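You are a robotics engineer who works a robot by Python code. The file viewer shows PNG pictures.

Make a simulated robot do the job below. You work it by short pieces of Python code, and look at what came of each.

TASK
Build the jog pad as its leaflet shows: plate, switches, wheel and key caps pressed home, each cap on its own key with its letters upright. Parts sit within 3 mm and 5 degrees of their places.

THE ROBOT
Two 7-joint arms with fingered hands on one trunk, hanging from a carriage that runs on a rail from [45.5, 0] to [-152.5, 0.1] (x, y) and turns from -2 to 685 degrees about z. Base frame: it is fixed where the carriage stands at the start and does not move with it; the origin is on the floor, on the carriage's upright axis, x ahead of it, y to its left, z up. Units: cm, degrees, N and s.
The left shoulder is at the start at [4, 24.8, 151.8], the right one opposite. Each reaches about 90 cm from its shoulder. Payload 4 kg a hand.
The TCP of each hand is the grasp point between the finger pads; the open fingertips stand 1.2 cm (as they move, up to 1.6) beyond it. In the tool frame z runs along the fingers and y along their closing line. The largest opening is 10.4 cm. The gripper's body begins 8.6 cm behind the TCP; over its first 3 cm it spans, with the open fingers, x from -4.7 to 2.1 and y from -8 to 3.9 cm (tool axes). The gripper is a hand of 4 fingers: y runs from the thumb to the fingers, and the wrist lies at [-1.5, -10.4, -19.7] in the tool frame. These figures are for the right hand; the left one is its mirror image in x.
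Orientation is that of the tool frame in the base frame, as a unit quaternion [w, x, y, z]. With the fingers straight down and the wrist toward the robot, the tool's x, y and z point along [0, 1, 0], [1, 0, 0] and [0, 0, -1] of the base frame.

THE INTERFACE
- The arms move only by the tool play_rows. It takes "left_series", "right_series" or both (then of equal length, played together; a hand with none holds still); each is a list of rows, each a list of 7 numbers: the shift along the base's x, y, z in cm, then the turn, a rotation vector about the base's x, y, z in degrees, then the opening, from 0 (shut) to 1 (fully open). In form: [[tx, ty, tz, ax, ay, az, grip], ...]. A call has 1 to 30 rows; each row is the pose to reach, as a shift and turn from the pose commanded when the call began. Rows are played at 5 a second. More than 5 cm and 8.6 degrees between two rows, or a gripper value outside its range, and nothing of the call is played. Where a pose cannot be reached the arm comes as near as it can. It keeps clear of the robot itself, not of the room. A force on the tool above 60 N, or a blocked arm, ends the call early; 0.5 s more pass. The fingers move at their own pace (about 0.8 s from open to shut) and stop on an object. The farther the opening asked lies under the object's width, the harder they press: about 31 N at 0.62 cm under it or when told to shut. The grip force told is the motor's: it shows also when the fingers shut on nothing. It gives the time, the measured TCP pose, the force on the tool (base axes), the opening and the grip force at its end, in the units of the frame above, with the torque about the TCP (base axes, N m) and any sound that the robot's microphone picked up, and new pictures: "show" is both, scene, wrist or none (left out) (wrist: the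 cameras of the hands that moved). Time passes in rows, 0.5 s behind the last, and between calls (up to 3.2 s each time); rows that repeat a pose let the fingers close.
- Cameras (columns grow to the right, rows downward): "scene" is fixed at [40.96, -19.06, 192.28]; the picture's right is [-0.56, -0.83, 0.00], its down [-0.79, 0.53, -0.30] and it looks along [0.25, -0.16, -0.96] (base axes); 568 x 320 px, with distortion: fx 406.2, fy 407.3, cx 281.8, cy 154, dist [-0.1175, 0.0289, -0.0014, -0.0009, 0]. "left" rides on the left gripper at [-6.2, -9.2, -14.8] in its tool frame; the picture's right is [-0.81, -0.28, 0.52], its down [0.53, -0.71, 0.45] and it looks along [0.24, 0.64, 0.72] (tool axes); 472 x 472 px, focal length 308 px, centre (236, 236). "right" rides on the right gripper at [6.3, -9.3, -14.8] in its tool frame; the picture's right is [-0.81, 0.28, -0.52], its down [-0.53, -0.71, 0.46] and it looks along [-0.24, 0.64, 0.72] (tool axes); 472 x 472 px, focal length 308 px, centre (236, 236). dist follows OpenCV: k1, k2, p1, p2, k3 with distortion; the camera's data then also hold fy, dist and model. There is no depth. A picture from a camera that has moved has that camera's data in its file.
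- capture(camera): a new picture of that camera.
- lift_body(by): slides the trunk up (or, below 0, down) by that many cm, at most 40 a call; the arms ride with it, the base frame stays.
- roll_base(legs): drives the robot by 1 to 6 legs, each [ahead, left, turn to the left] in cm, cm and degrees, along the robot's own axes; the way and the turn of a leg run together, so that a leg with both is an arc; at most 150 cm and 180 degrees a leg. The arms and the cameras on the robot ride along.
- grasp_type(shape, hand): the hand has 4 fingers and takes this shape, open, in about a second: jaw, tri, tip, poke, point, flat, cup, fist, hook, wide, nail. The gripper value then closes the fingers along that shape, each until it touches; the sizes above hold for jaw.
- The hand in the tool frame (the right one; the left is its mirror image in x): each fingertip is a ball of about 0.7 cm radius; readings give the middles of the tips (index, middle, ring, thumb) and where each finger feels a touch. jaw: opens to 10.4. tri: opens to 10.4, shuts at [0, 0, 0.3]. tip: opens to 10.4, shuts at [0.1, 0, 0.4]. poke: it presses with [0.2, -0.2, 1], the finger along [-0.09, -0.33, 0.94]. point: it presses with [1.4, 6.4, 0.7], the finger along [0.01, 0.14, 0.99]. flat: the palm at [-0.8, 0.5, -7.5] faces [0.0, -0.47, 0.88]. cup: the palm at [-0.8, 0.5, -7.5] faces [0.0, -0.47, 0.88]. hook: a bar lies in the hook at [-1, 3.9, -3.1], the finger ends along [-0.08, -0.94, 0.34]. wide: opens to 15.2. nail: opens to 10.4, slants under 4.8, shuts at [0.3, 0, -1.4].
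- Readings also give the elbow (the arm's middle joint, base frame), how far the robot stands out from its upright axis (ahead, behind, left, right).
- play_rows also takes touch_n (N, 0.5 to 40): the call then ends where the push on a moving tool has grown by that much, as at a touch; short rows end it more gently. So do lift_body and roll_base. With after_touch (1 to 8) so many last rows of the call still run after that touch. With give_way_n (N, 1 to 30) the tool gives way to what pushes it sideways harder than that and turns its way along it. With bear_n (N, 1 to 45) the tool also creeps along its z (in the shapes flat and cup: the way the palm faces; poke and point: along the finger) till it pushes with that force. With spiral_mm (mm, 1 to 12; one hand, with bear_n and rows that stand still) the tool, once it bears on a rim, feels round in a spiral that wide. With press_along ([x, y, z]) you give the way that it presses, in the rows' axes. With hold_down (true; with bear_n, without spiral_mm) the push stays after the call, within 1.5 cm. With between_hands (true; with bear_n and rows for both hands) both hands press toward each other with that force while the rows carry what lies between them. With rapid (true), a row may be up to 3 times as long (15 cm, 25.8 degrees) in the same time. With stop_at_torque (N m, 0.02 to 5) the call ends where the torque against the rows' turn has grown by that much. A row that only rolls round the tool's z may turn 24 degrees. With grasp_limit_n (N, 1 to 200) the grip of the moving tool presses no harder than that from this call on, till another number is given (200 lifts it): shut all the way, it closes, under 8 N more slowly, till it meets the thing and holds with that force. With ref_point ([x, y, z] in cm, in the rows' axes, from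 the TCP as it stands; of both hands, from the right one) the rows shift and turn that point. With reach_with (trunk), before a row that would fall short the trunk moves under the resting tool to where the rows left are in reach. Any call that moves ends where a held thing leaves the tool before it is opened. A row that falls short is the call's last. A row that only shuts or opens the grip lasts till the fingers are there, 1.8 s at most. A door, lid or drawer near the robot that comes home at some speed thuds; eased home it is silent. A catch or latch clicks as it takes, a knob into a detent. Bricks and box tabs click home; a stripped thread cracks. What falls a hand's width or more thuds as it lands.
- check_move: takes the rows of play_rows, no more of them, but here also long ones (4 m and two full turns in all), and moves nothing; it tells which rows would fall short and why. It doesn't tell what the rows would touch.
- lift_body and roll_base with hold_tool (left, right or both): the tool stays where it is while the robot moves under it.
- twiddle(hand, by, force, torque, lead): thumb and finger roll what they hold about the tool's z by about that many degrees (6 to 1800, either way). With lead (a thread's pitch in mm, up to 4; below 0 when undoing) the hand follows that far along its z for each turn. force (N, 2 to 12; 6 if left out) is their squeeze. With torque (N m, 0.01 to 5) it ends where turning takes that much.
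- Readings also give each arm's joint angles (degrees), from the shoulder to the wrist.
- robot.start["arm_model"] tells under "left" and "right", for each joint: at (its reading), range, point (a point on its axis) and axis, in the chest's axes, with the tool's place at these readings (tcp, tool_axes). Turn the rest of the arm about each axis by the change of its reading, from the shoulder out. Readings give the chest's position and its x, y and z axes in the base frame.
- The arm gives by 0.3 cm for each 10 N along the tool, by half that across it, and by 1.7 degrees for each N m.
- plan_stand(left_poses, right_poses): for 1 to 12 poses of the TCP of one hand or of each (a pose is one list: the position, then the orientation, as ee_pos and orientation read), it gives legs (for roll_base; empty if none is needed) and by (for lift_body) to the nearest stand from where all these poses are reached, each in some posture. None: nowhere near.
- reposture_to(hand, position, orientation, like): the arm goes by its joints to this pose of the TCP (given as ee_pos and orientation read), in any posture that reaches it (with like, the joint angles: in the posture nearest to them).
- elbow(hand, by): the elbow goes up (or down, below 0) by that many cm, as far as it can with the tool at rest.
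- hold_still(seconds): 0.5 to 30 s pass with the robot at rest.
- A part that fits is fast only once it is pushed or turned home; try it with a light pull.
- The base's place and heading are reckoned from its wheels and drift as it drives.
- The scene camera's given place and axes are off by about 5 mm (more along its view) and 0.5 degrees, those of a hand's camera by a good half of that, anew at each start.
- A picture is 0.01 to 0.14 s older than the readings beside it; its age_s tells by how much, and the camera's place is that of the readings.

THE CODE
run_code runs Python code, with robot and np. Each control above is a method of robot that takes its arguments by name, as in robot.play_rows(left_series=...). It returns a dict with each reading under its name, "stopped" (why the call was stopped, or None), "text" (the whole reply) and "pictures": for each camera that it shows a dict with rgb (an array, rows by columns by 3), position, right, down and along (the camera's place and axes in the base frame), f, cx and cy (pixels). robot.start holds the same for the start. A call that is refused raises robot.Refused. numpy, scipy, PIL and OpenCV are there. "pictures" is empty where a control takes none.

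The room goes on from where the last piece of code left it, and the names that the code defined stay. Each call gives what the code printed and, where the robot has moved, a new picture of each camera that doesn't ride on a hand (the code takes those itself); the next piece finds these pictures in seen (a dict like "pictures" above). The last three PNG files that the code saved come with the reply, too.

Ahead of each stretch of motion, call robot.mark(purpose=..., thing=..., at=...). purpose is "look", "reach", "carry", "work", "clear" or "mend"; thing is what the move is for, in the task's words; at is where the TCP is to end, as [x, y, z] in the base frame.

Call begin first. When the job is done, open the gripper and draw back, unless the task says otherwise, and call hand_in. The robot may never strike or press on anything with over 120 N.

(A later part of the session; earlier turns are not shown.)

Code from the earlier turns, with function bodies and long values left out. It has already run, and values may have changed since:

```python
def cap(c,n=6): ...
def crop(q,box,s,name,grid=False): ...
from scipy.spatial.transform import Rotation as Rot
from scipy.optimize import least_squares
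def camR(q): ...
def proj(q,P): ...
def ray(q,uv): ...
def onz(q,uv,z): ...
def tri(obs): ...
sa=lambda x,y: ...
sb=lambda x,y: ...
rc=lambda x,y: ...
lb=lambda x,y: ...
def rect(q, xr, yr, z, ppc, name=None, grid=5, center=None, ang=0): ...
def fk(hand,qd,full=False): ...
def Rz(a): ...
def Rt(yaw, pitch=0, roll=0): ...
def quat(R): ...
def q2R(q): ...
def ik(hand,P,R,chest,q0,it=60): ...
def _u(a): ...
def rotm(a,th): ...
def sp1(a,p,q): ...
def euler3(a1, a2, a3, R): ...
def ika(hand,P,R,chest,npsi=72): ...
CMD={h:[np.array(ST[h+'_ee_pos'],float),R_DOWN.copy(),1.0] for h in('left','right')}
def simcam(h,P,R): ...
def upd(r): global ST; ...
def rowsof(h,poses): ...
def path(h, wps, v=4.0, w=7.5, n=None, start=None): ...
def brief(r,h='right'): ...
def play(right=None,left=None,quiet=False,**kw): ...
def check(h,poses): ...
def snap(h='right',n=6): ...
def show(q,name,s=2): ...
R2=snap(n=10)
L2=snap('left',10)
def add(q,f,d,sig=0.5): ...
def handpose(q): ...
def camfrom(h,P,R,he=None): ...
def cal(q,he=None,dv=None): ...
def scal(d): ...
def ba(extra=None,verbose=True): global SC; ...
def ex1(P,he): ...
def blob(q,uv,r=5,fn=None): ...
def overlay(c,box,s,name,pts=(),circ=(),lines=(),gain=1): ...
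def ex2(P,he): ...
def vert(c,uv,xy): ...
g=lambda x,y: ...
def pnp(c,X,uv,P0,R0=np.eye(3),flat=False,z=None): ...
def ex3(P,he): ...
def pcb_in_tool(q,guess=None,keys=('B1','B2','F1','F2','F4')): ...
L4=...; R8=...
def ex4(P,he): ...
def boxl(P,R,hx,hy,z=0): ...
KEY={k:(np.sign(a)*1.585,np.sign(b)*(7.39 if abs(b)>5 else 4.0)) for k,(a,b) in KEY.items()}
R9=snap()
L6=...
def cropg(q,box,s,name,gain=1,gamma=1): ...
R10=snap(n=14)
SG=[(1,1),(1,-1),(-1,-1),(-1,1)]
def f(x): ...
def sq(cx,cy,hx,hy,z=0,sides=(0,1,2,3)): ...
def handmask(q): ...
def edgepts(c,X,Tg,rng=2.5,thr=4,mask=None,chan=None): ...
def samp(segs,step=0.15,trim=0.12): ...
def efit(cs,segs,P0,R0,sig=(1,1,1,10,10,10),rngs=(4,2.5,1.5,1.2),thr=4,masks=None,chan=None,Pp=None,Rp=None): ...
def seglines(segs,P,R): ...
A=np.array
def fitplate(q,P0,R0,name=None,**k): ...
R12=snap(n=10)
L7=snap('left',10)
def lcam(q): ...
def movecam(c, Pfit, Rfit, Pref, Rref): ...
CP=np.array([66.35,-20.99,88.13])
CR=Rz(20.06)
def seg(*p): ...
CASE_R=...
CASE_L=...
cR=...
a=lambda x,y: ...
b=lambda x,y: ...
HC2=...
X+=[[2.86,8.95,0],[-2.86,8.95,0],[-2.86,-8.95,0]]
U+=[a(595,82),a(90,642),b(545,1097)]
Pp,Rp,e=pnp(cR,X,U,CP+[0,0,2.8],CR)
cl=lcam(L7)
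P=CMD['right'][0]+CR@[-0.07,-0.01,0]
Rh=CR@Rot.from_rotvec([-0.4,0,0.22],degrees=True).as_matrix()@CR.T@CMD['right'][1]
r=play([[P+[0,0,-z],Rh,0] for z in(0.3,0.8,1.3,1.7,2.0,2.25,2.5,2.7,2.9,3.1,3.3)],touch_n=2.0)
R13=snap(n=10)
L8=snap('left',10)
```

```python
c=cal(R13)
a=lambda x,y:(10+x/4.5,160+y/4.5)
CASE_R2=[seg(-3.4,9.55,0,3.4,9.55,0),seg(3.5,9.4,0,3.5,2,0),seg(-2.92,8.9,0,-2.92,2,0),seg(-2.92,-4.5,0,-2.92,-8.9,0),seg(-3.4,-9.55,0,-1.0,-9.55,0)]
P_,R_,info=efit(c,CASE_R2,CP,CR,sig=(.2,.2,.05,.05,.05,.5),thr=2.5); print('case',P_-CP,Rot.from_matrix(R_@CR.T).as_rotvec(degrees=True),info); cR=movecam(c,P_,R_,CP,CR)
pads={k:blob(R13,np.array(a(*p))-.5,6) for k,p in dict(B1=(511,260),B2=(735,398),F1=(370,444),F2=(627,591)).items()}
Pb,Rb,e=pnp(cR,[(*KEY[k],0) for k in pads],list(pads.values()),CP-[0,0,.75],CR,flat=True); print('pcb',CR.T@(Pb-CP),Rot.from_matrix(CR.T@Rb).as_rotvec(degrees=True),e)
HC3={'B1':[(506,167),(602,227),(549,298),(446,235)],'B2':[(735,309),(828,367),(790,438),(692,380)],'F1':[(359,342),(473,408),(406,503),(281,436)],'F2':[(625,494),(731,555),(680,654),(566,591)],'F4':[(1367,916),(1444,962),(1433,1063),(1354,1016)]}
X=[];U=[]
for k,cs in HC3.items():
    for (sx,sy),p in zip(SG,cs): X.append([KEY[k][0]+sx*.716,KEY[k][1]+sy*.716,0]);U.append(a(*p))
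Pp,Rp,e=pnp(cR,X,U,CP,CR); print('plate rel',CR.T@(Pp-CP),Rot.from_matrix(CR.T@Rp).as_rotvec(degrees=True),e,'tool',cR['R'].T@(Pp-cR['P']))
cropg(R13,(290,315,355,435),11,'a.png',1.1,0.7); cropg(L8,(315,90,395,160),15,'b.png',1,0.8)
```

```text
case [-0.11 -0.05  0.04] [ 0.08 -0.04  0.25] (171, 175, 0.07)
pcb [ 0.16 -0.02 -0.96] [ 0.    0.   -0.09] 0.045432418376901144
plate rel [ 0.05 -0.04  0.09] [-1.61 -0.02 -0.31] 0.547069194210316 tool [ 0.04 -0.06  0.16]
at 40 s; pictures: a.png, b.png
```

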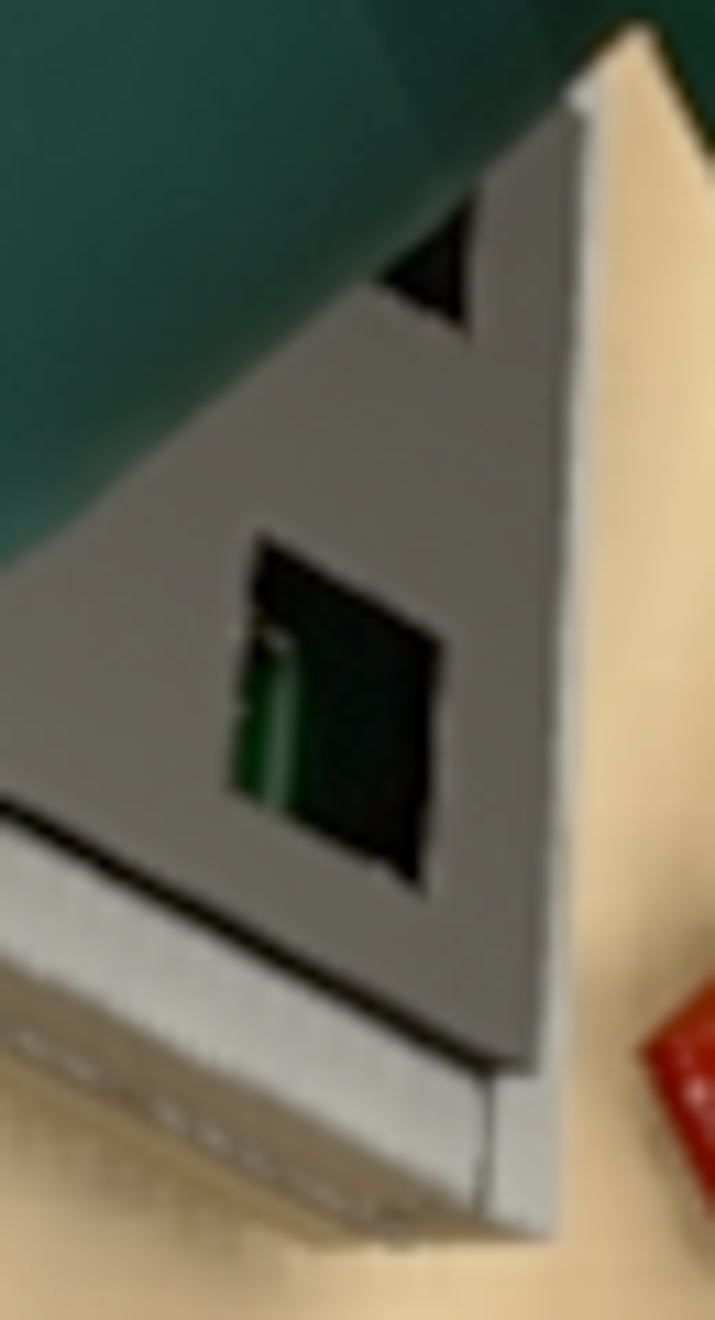

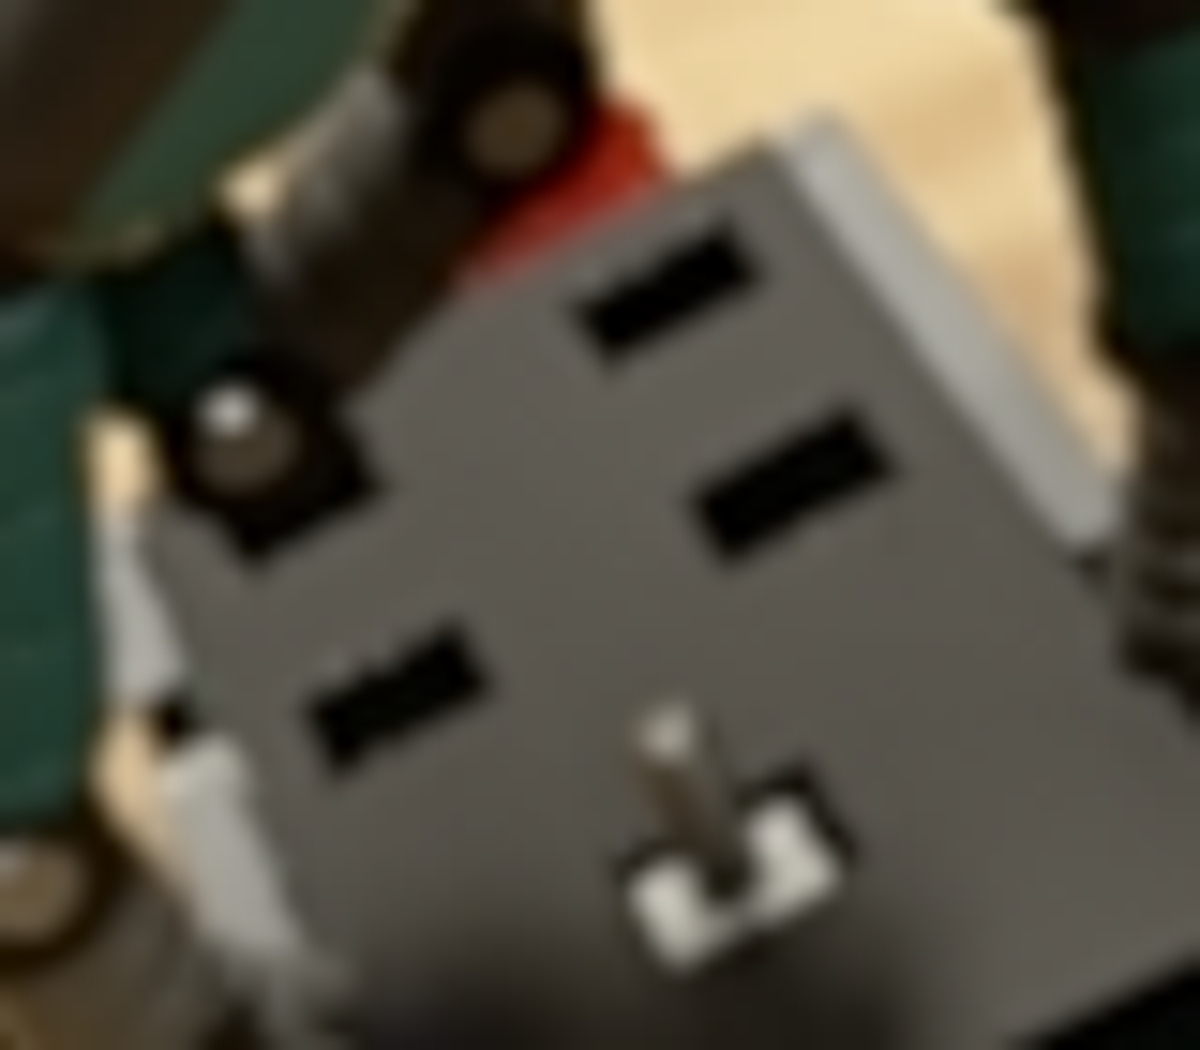

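```python
P=CMD['right'][0]+CR@[0,0.11,0.02]; R0_=CMD['right'][1]
RR=lambda t:CR@Rot.from_rotvec([1.8*t,0,0.2*min(1,2*t+.5)],degrees=True).as_matrix()@CR.T@R0_
r=play([[P,RR(0),0],[P,RR(.5),0],[P,RR(1),0]]); print(r['right_fingertips'],P)
R14=snap(n=10); cropg(R14,(10,160,360,450),4.5,'a.png',1.1,0.7); L8=snap('left',10); cropg(L8,(290,70,472,250),7,'b.png',1,0.8)
```

```text
t=40.8 stop=None pos=[66.29, -20.98, 88.51] dP=[ 0.01 -0.06  0.07] dR=[-0.3   0.21 -0.41] F=[0.4, 0.3, -0.4] M=[0.02, 0.0, 0.0] w=5.33 gf=5.8 chest=[43.82, -0.06, 143.05]
  extra {'right_touch': [[0.98, 2.93, 0.41], [-0.86, 2.82, 0.37], None, [-0.02, -2.9, 0.34]], "right joints allow a turn about the tool's z of": [150.0, -60.0]}
[[0.93, 3.4, 0.35], [-0.89, 3.38, 0.39], [-2.49, -0.41, -6.57], [-0.02, -3.32, 0.26]] [ 66.28 -20.92  88.44]
at 41 s; pictures: scene, a.png, b.png
```

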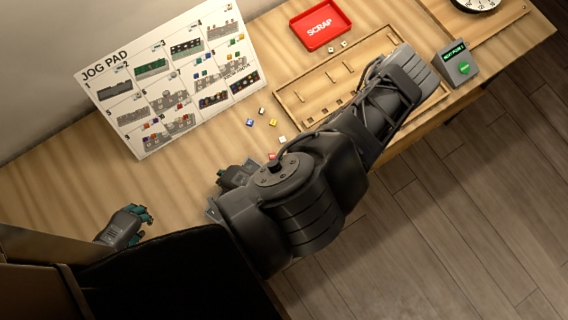

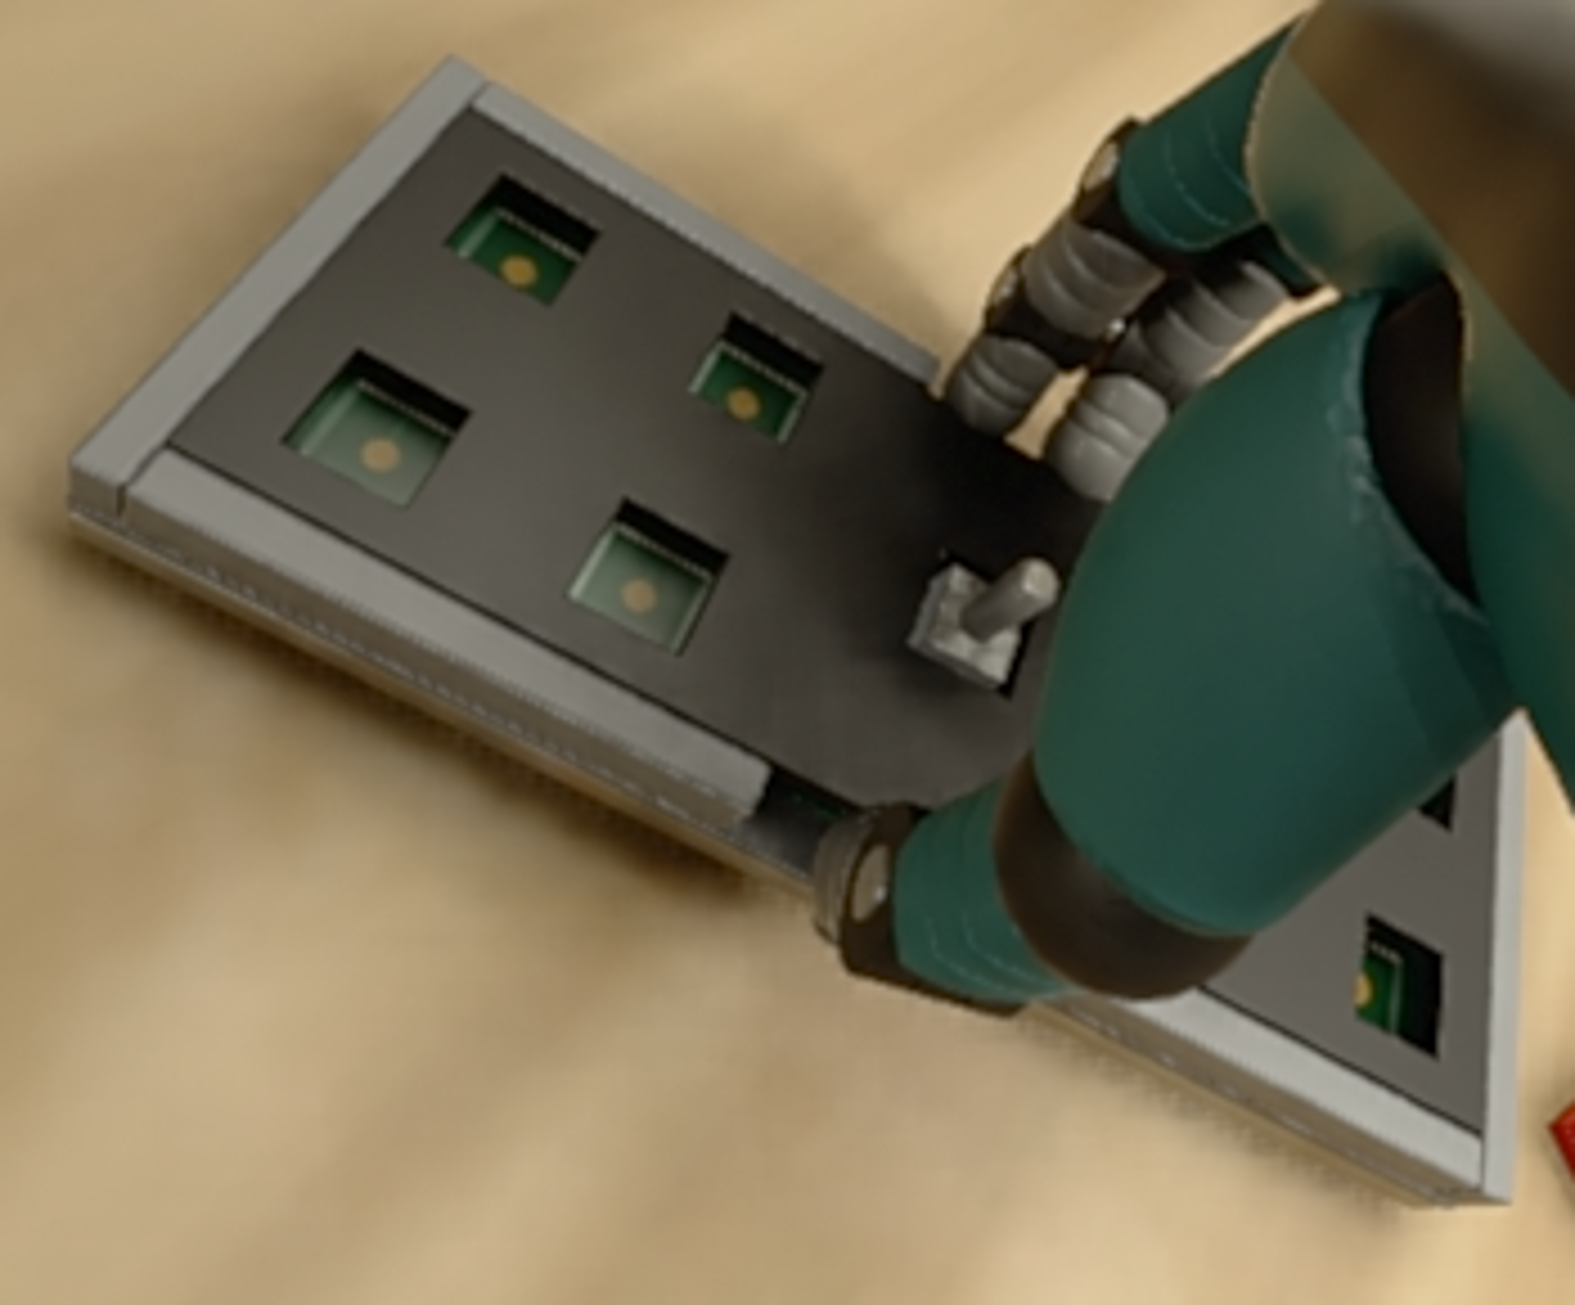

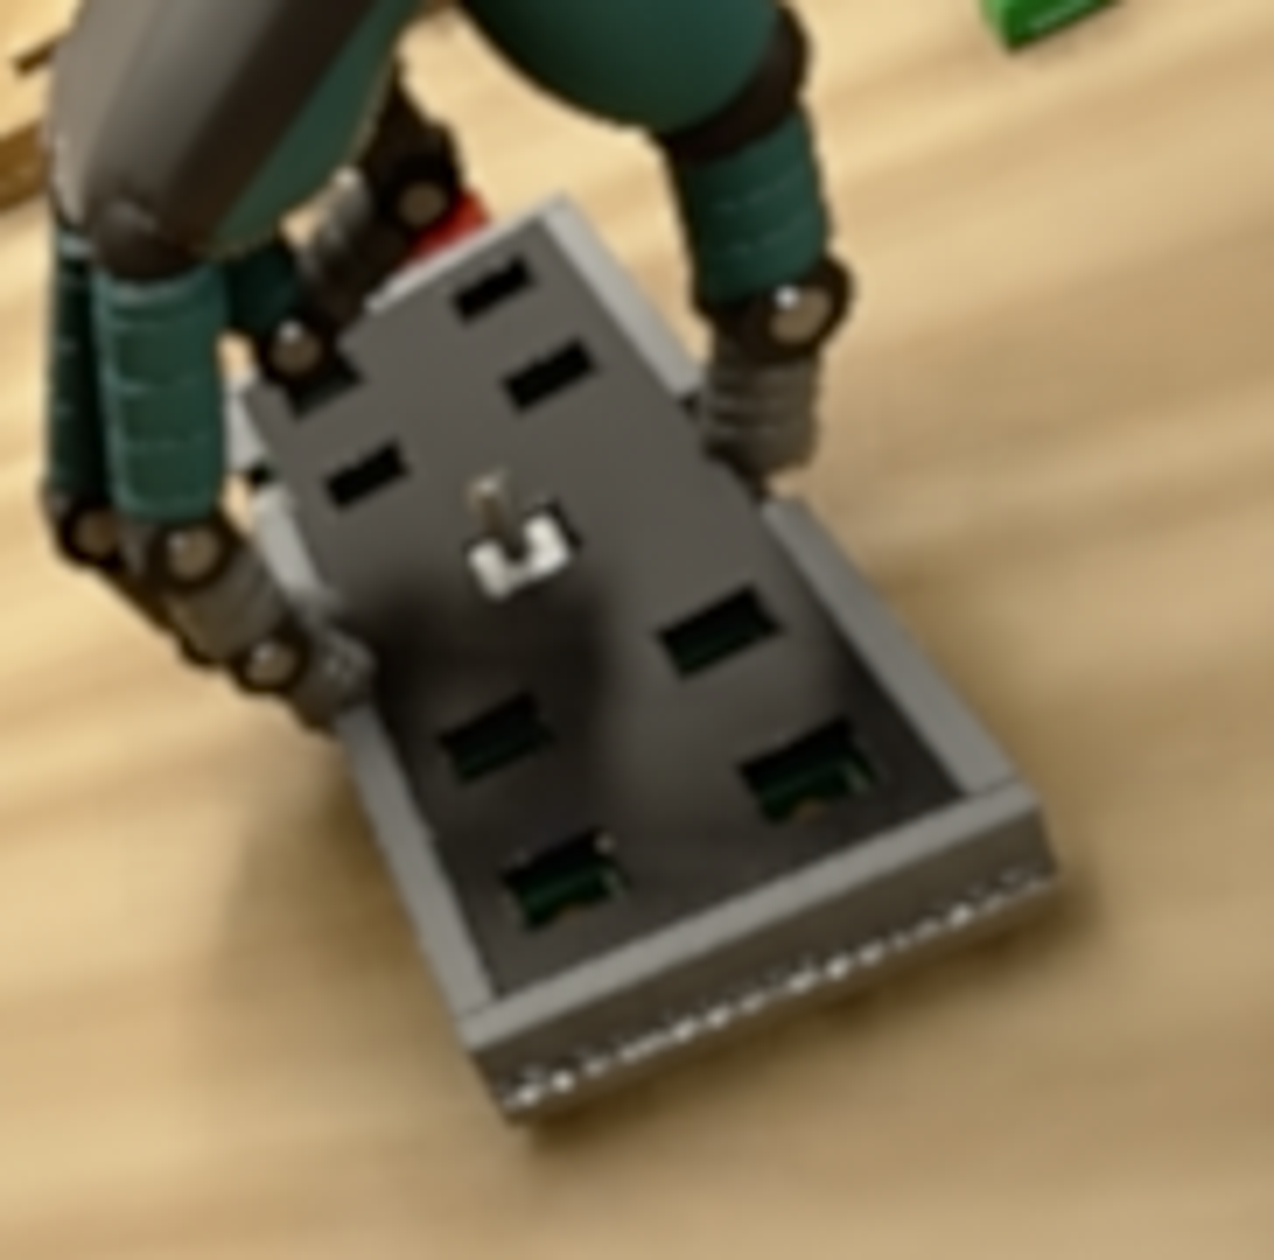

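```python
P=CMD['right'][0].copy(); R0_=CMD['right'][1]; Rh=Rt(20.1,-1)
robot.mark(purpose='work',thing='plate',at=[66.35,-21.0,89.1])
r=play([[P,R0_,0.62],[P+[0,0,.6],R0_,0.62],[P+[0,0,1.3],Rh,0.55],[P+[0,0,1.4],Rh,0.28],[P+[0,0,1.3],Rh,0.28]])
R15=snap(); cropg(R15,(10,160,360,450),3.5,'b.png',1.1,0.7)
r=play([[P+[0,0,z],Rh,0.28] for z in(1.0,0.8,0.6,0.45,0.3,0.15,0,-0.15,-0.3,-0.45)],touch_n=25); print(r['text'])
R16=snap(n=10); cropg(R16,(10,160,360,450),4.5,'a.png',1.1,0.7); L9=snap('left',10); cropg(L9,(290,70,472,250),7,'c.png',1,0.8)
```

```text
t=42.9 stop=None pos=[66.31, -20.98, 89.75] dP=[ 0.03 -0.06  0.01] dR=[0.3  0.07 0.01] F=[0.1, -0.5, -0.7] M=[-0.02, 0.0, 0.0] w=3.32 gf=2.1 chest=[43.82, -0.06, 143.05]
  extra {"right joints allow a turn about the tool's z of": [140.0, -60.0]}
t=45.4 stop=stopped in row 10 (right hand): the force on the tool changed by as much as was asked; the commanded pose now lies on the row's line, as far along as the tool got pos=[66.24, -20.92, 89.25] dP=[0. 0. 0.] dR=[0.18 0.29 0.01] F=[-0.6, 1.3, 3.4] M=[-0.04, 0.09, 0.02] w=2.97 gf=0.0 chest=[43.83, -0.06, 143.02]
  extra {'right_touch': [None, None, None, [0.34, -2.84, 1.16]], "right joints allow a turn about the tool's z of": [140.0, -60.0], 'heard': 'snap', 'stopped in row 10 (right hand)': "the force on the tool changed by as much as was asked; the commanded pose now lies on the row's line, as far along as the tool got"}
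time: 45.4
left_ee_pos: [68.9, 2.1, 97.75]
left_orientation: [0.099, 0.956, 0.275, 0.031]
left_contact_force: [0.6, -0.4, 0.7]
left_moment: [-0.02, 0.01, -0.01]
left_width: 1.42
left_gripper_force: 0.1
left_shape: jaw
left_fingertips: [[-0.61, 1.48, 0.42], [1.12, 1.58, 0.37], [2.7, 1.48, -0.03], [-0.01, -1.64, 0.29]]
left_joint angles: [33.1, 52.7, -95.8, 131.8, -7.1, -39.6, 49.8]
left_elbow: [59.48, 49.04, 124.52]
right_ee_pos: [66.24, -20.92, 89.25]
right_orientation: [0.002, 0.573, 0.82, 0.007]
right_contact_force: [-0.6, 1.3, 3.4]
right_moment: [-0.04, 0.09, 0.02]
right_width: 2.97
right_gripper_force: 0.0
right_shape: tri
right_fingertips: [[0.9, 2.06, 0.35], [-0.87, 2.23, 0.42], [-2.48, -0.7, -5.44], [0.15, -2.42, 0.35]]
right_touch: [-, -, -, [0.34, -2.84, 1.16]]
right_joint angles: [41.2, 67.1, -118.7, 127.7, 150.7, 52.9, -80.7]
right_elbow: [56.57, -53.91, 130.76]
right joints allow a turn about the tool's z of: [140.0, -60.0]
trunk travel left (down, up): [-55.3, 21.0]
robot x, y, heading: [43.74, -0.03, -0.1]
stands out: [30.6, 9.4, 55.6, 61.2]
chest position: [43.83, -0.06, 143.02]
chest axes: [[1.0, 0.0016, 0.0002], [-0.0016, 1.0, -0.0001], [-0.0002, 0.0001, 1.0]]
heard: snap
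stopped in row 10 (right hand): the force on the tool changed by as much as was asked; the commanded pose now lies on the row's line, as far along as the tool got
at 45 s; pictures: scene, b.png, a.png, c.png
```

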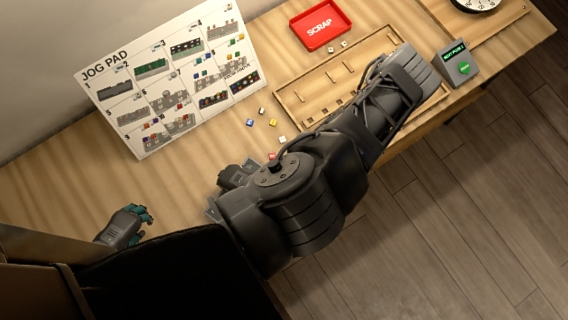

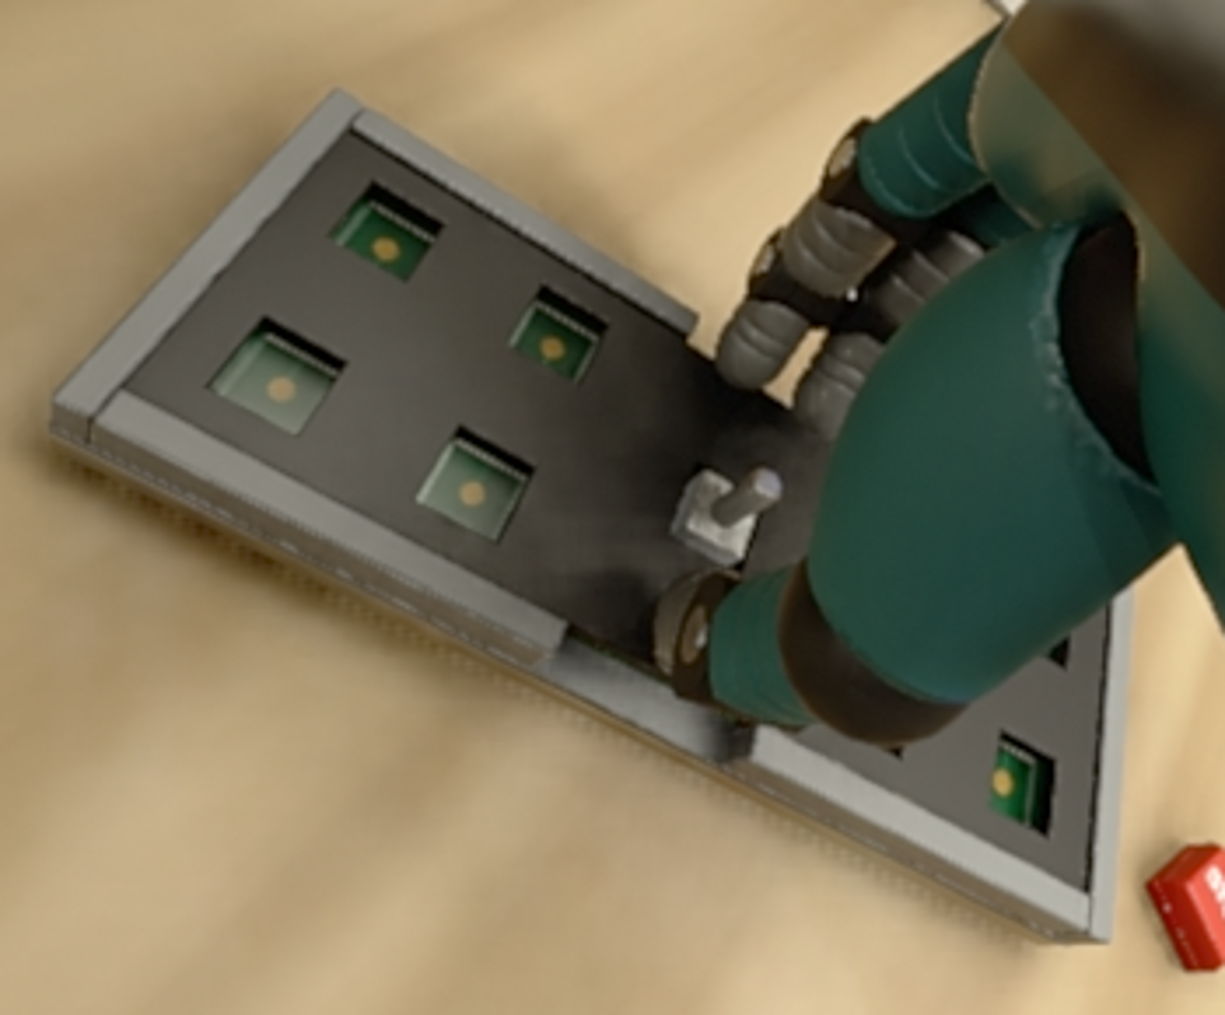

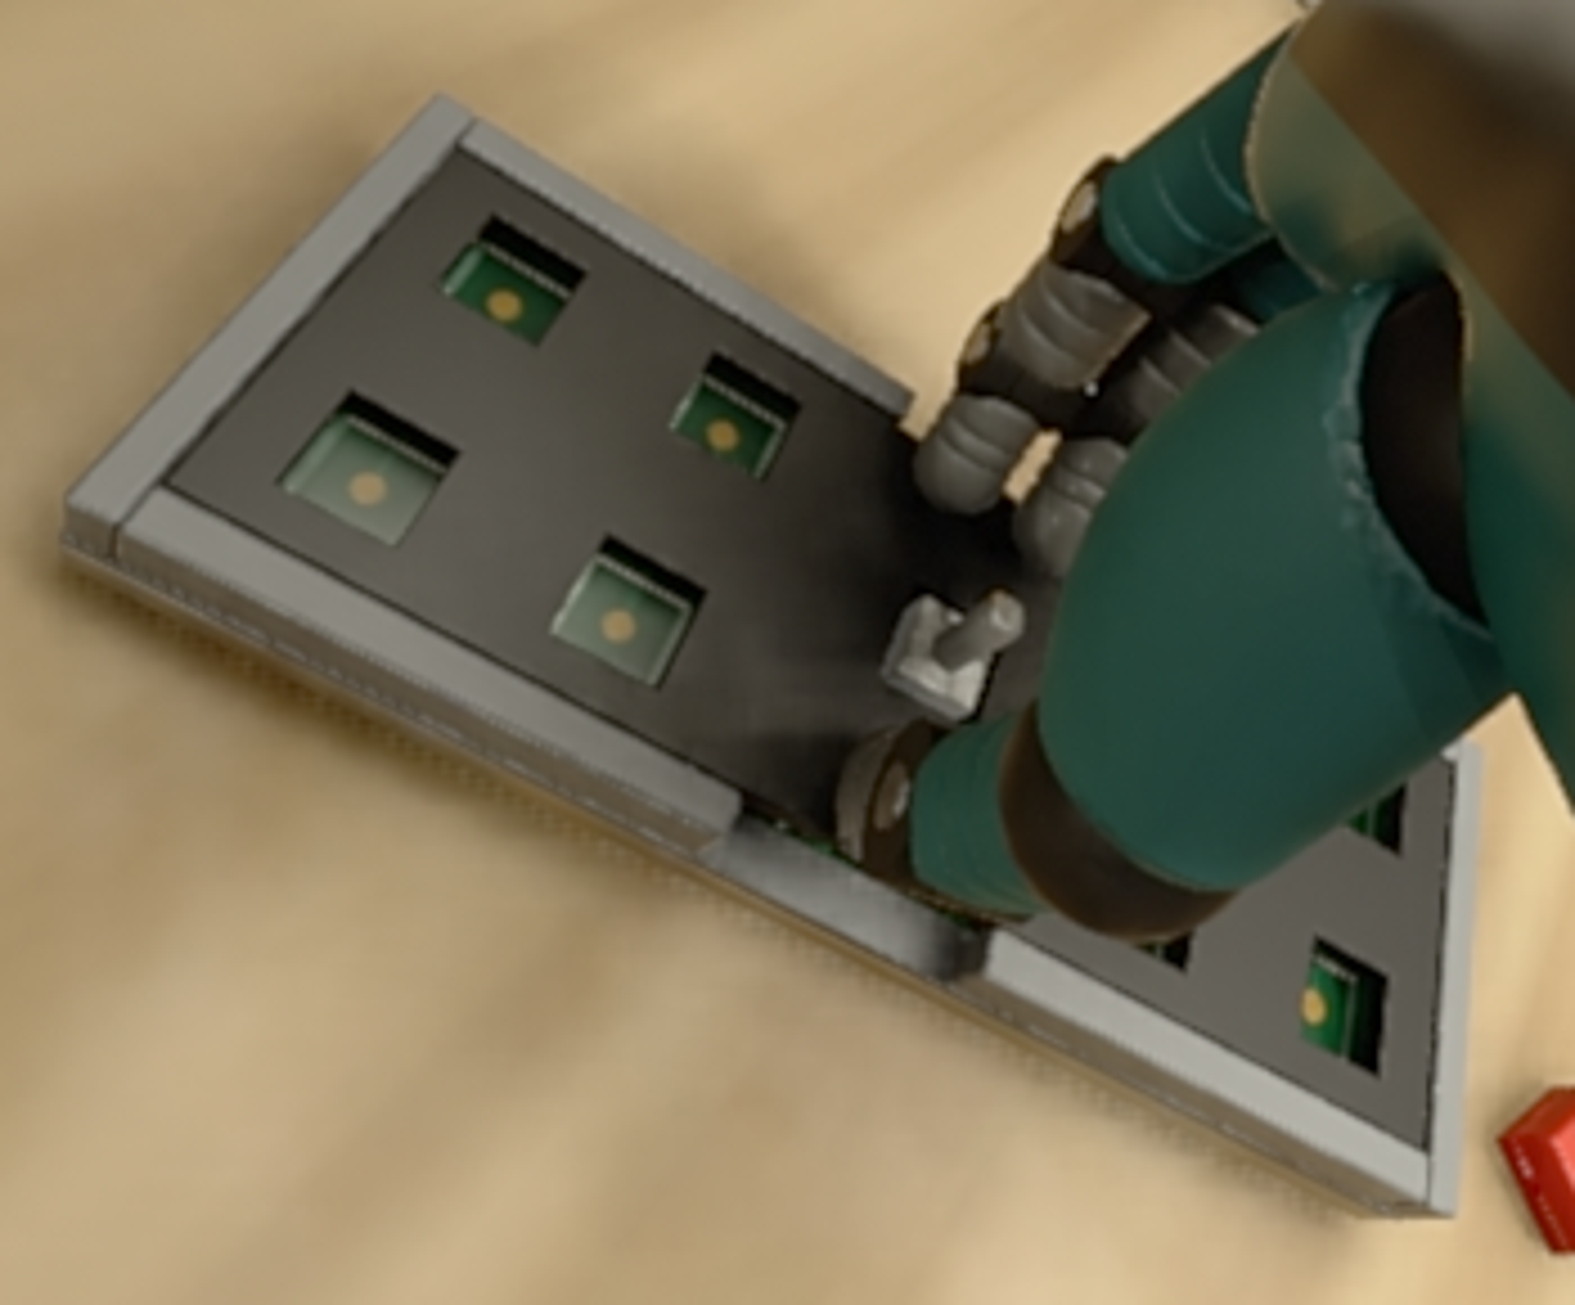

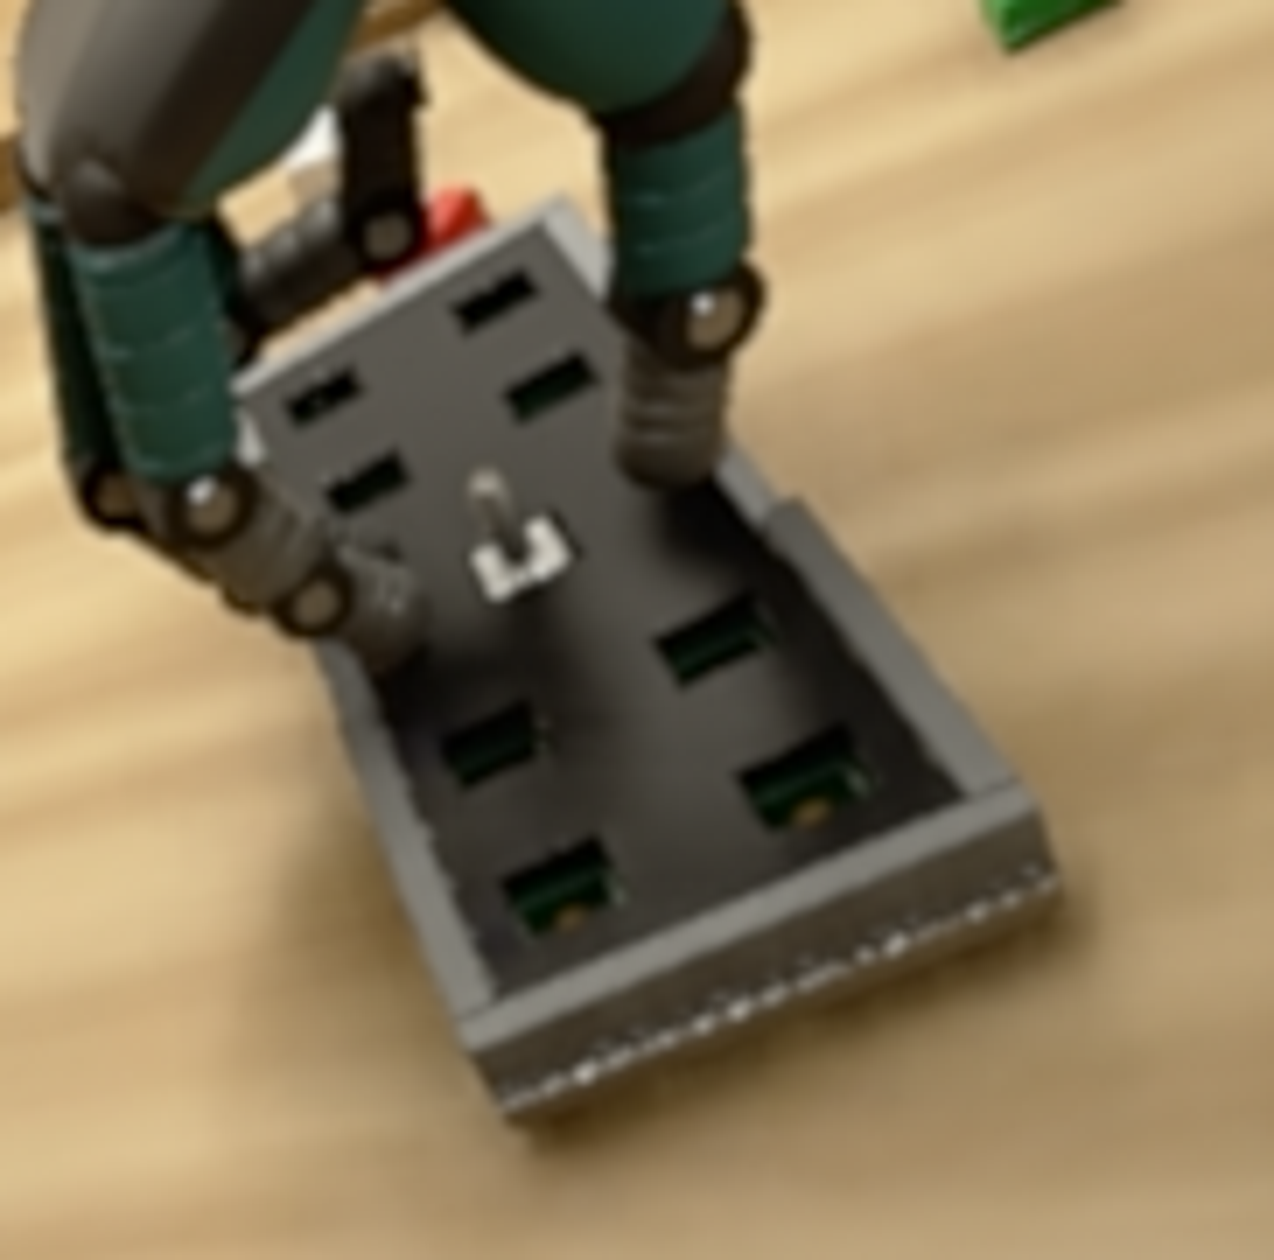

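```python
gold=lambda w:(w[...,0]-w[...,2])
def padpose(q,P0,R0,keys,c=None):
    c=c or cal(q)
    for it in range(2):
        d={k:blob(q,proj(c,P0+R0@[*KEY[k],0])[0]-.5,6) for k in keys}
        P0,R0,e=pnp(c,[(*KEY[k],0) for k in d],list(d.values()),P0,R0)
    return P0,R0,e
for nm,q in(('R9',R9),('R15',R15),('R16',R16)):
    ks=('B1','B2','F1','F2','F4') if nm!='R9' else ('B1','B2','F1','F2','F4','F3','B4')
    Pb,Rb,e=padpose(q,CP+[0.05,0.05,-.75],CR,ks); print(nm,Pb,Rot.from_matrix(Rb).as_rotvec(degrees=True),e)
    c=cal(q)
    if nm=='R9': continue
    # hole size and plate height relative to the pads
    def mk(x): return sum([sq(KEY[k][0]+x[2],KEY[k][1]+x[3],x[0],x[0],x[1],sd) for k,sd in(('B1',(0,1,2)),('B2',(0,1,2,3)),('F1',(0,1,2)),('F2',(0,1,2,3)),('F4',(0,1,2,3)))],[])
    x=np.array([.716,.68,0,0])
    for rg in(2,1.2,1.2):
        X,T_=samp(mk(x)); m,n,ok,g=edgepts(c,Pb+X@Rb.T,T_@Rb.T,rg,3,chan=lambda a:20*np.sqrt(a+3))
        def f(x):
            X=np.vstack([a+np.outer(np.linspace(0.12/1.432,1-0.12/1.432,7),b-a) for a,b in mk(x)]); return ((proj(c,Pb+X@Rb.T)-m)*n).sum(1)[ok]
        s=least_squares(f,x,loss='cauchy',f_scale=.35); x=s.x
    print('  hole',np.round(x,3).tolist(),np.median(np.abs(s.fun)))
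    S=[seg(-3.4,9.55,0,3.4,9.55,0),seg(3.5,9.4,0,3.5,2,0),seg(-3.4,-9.55,0,2.0,-9.55,0),seg(-2.92,8.9,0,-2.92,2,0),seg(-2.92,-4.5,0,-2.92,-8.9,0),seg(2.92,8.9,0,2.92,2,0),seg(-2.8,8.97,0,2.8,8.97,0),seg(-2.8,-8.97,0,2,-8.97,0)]
    P_,R_,info=efit(c,S,Pb+Rb@[0,0,.8],Rb,sig=(.2,.2,.2,.01,.01,.5),thr=2.5); print('  case',Rb.T@(P_-Pb),Rot.from_matrix(Rb.T@R_).as_rotvec(degrees=True),info)
crop(R2,(135,420,180,470),20,'a.png'); crop(R2,(180,262,220,300),24,'b.png'); crop(L9,(400,10,472,80),14,'c.png')
```

```text
R9 [ 66.42 -20.88  87.34] [-0.12 -0.31 20.07] 0.057928094021382735
R15 [ 66.39 -21.09  87.27] [-0.04  0.06 20.08] 0.05448164549283747
  hole [0.703, 0.732, -0.127, 0.087] 0.16633488800435042
  case [-0.17  0.08  0.97] [ 0.01 -0.01  0.02] (283, 304, 0.19)
R16 [ 66.35 -21.01  87.36] [-0.14 -0.12 19.99] 0.024460110198452997
  hole [0.703, 0.733, -0.07, 0.042] 0.20153822364011317
  case [-0.16  0.09  0.96] [ 0.01 -0.01  0.02] (273, 304, 0.16)
at 45 s; pictures: a.png, b.png, c.png
```

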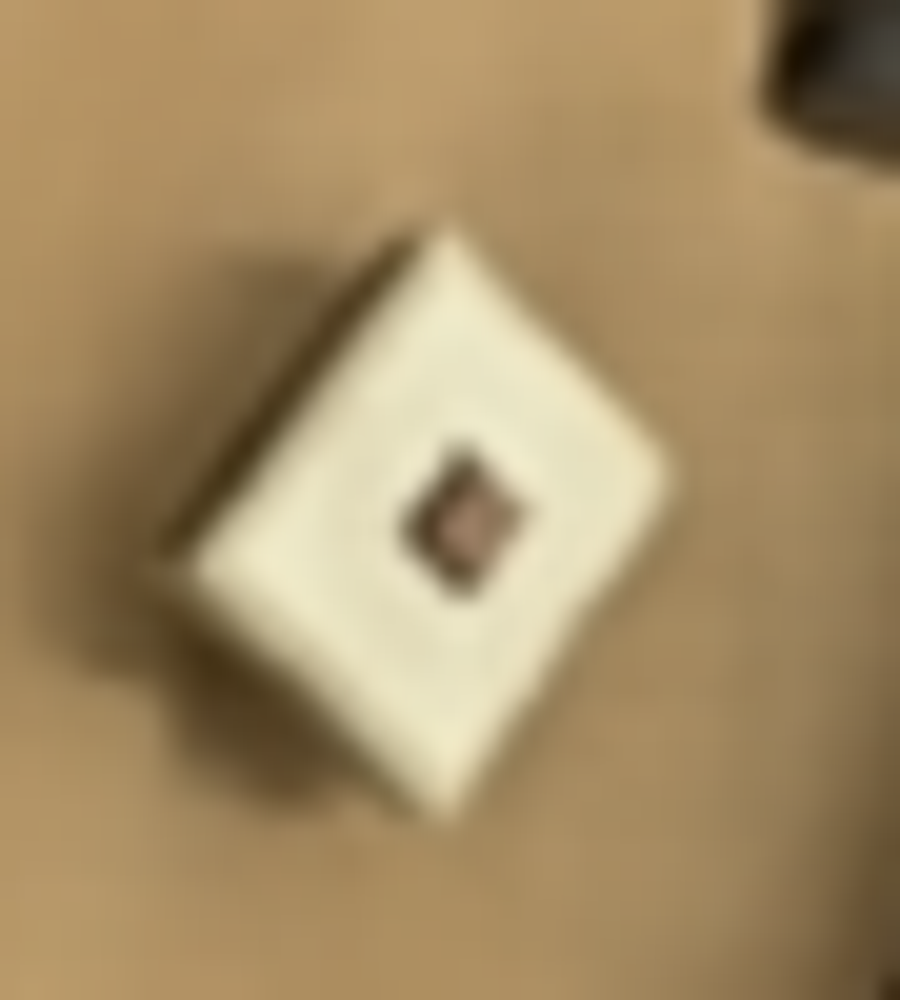

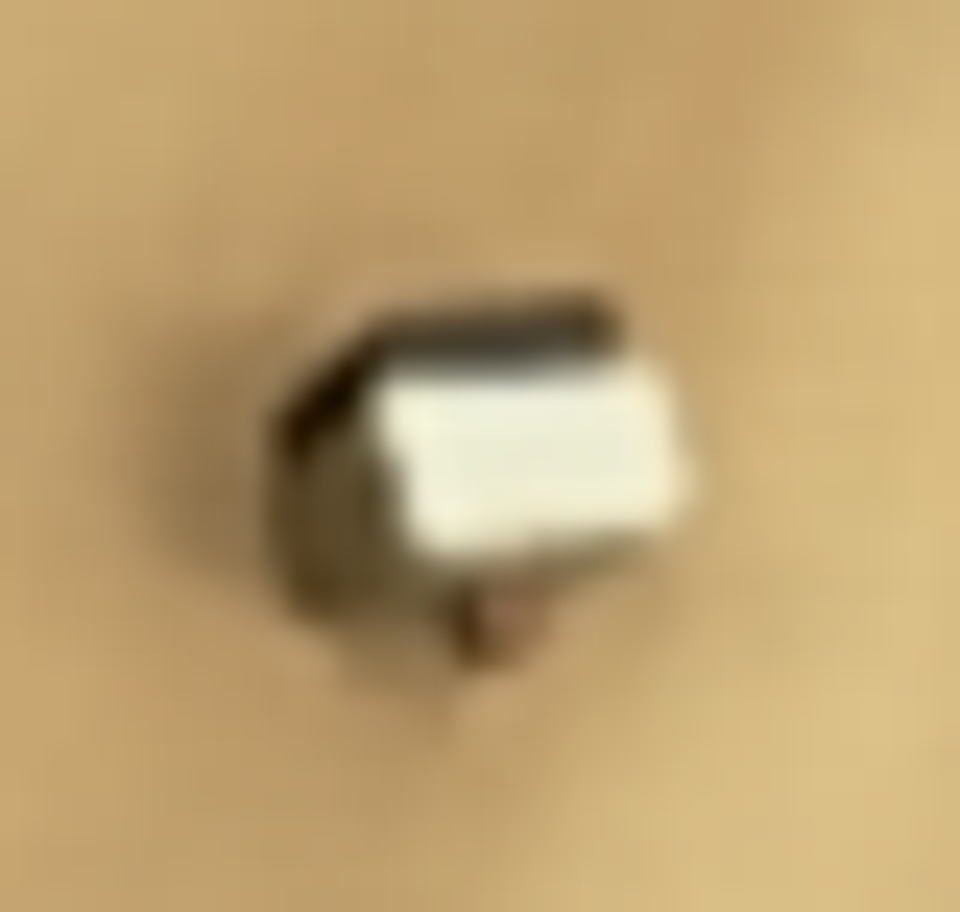

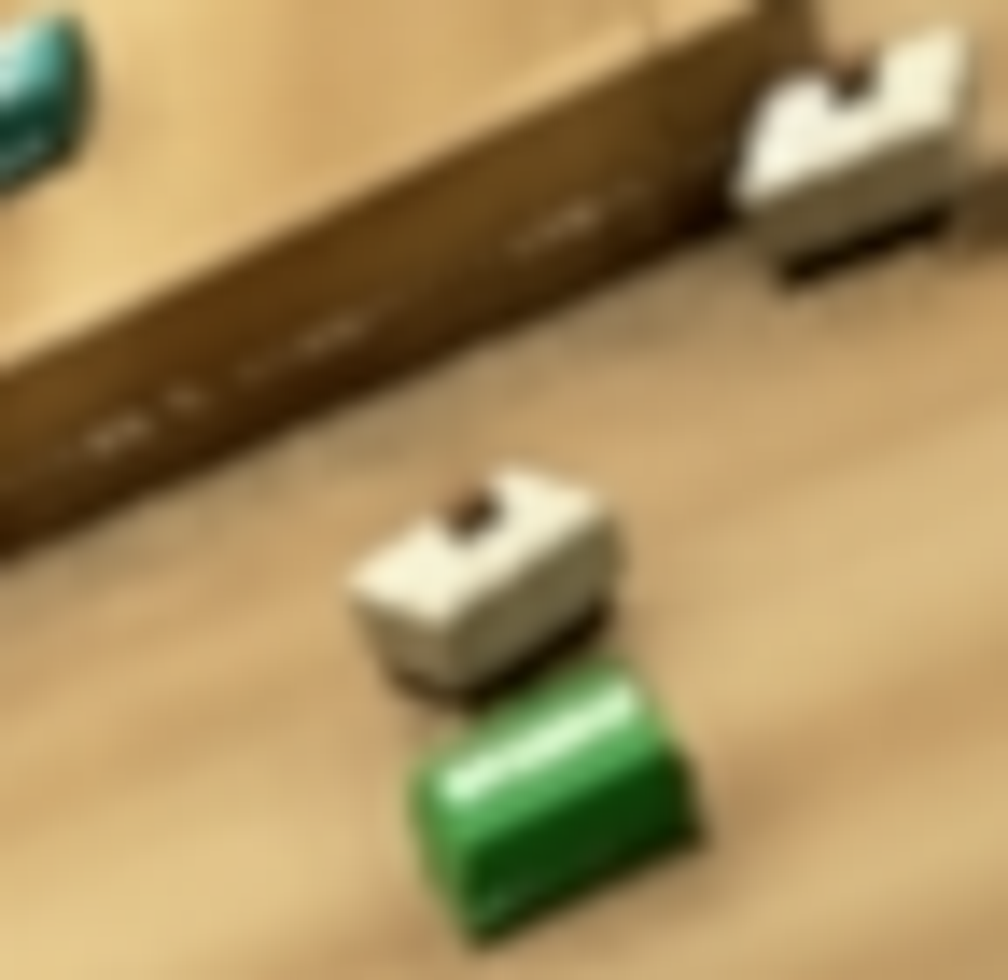

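```python
c=cal(R2); a=lambda x,y:(135+x/20,420+y/20)
for z in(87.4,87.6):
    pts=np.array([onz(c,a(*p),z) for p in[(448,215),(682,478),(447,835),(178,570)]]); print(z,pts.mean(0),np.linalg.norm(pts-np.roll(pts,1,0),axis=1),[round(np.degrees(np.arctan2(*(pts[i]-pts[i-1])[1::-1]))%90,1) for i in range(4)])
cl=lcam(L9); g=lambda x,y:(400+x/14,10+y/14)
p=onz(cl,g(447,622),87.5); print(p,vert(cl,g(452,692),p)); p=onz(cl,g(735,200),87.5); print(p,vert(cl,g(763,262),p),vert(cl,g(785,292),p))
a=lambda x,y:(180+x/24,262+y/24)
pts=np.array([onz(c,a(*p),88.0) for p in[(372,372),(660,358),(697,525),(420,562)]]); print('side sw',pts,pts.mean(0),np.linalg.norm(pts-np.roll(pts,1,0),axis=1))
print(onz(c,a(385,315),87.9),onz(c,a(615,292),87.9),onz(c,a(510,660),87.35))
c=cal(R10); a=lambda x,y:(100+x/12,155+y/12)
for cs in([(152,230),(362,170),(488,355),(283,420)],[(848,606),(1040,715),(973,868),(775,745)]):
    pts=np.array([onz(c,a(*p),87.5) for p in cs]); print(pts.mean(0),np.linalg.norm(pts-np.roll(pts,1,0),axis=1),[round(np.degrees(np.arctan2(*(pts[i]-pts[i-1])[1::-1]))%90,1) for i in range(4)])
print('stem',vert(c,a(338,255),onz(c,a(321,294),87.5)), 'scrap',onz(c,(252/3,378/3),86.45),onz(c,(690/3,678/3),86.45),vert(c,(268/3,305/3),onz(c,(252/3,378/3),86.45)))
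rect(SC,(52,90),(-90,-30),87.5,26,'a.png',2)
```

```text
87.4 [ 65.6  -41.22  87.4 ] [1.64 1.58 1.55 1.65] [np.float64(70.6), np.float64(69.8), np.float64(73.1), np.float64(72.9)]
87.6 [ 65.58 -41.15  87.6 ] [1.63 1.57 1.54 1.64] [np.float64(70.6), np.float64(69.8), np.float64(73.1), np.float64(72.9)]
[ 59.51 -36.6   87.5 ] (np.float64(86.86), np.float64(0.07))
[ 57.04 -42.04  87.5 ] (np.float64(86.84), np.float64(0.13)) (np.float64(86.49), np.float64(0.25))
side sw [[ 81.8  -37.93  88.  ]
 [ 82.73 -39.25  88.  ]
 [ 82.01 -39.77  88.  ]
 [ 81.03 -38.54  88.  ]] [ 81.89 -38.87  88.  ] [0.99 1.61 0.89 1.57]
[ 82.18 -37.89  87.9 ] [ 82.99 -38.93  87.9 ] [ 81.19 -39.33  87.35]
[ 87.2  -66.82  87.5 ] [1.5  1.56 1.53 1.54] [np.float64(61.4), np.float64(63.5), np.float64(60.6), np.float64(62.5)]
[ 86.75 -71.39  87.5 ] [1.33 1.46 1.43 1.49] [np.float64(3.6), np.float64(4.5), np.float64(4.5), np.float64(0.7)]
stem (np.float64(87.91), np.float64(0.0)) scrap [ 90.4  -61.42  86.45] [ 90.13 -76.15  86.45] (np.float64(88.99), np.float64(0.02))
at 45 s; pictures: a.png
```

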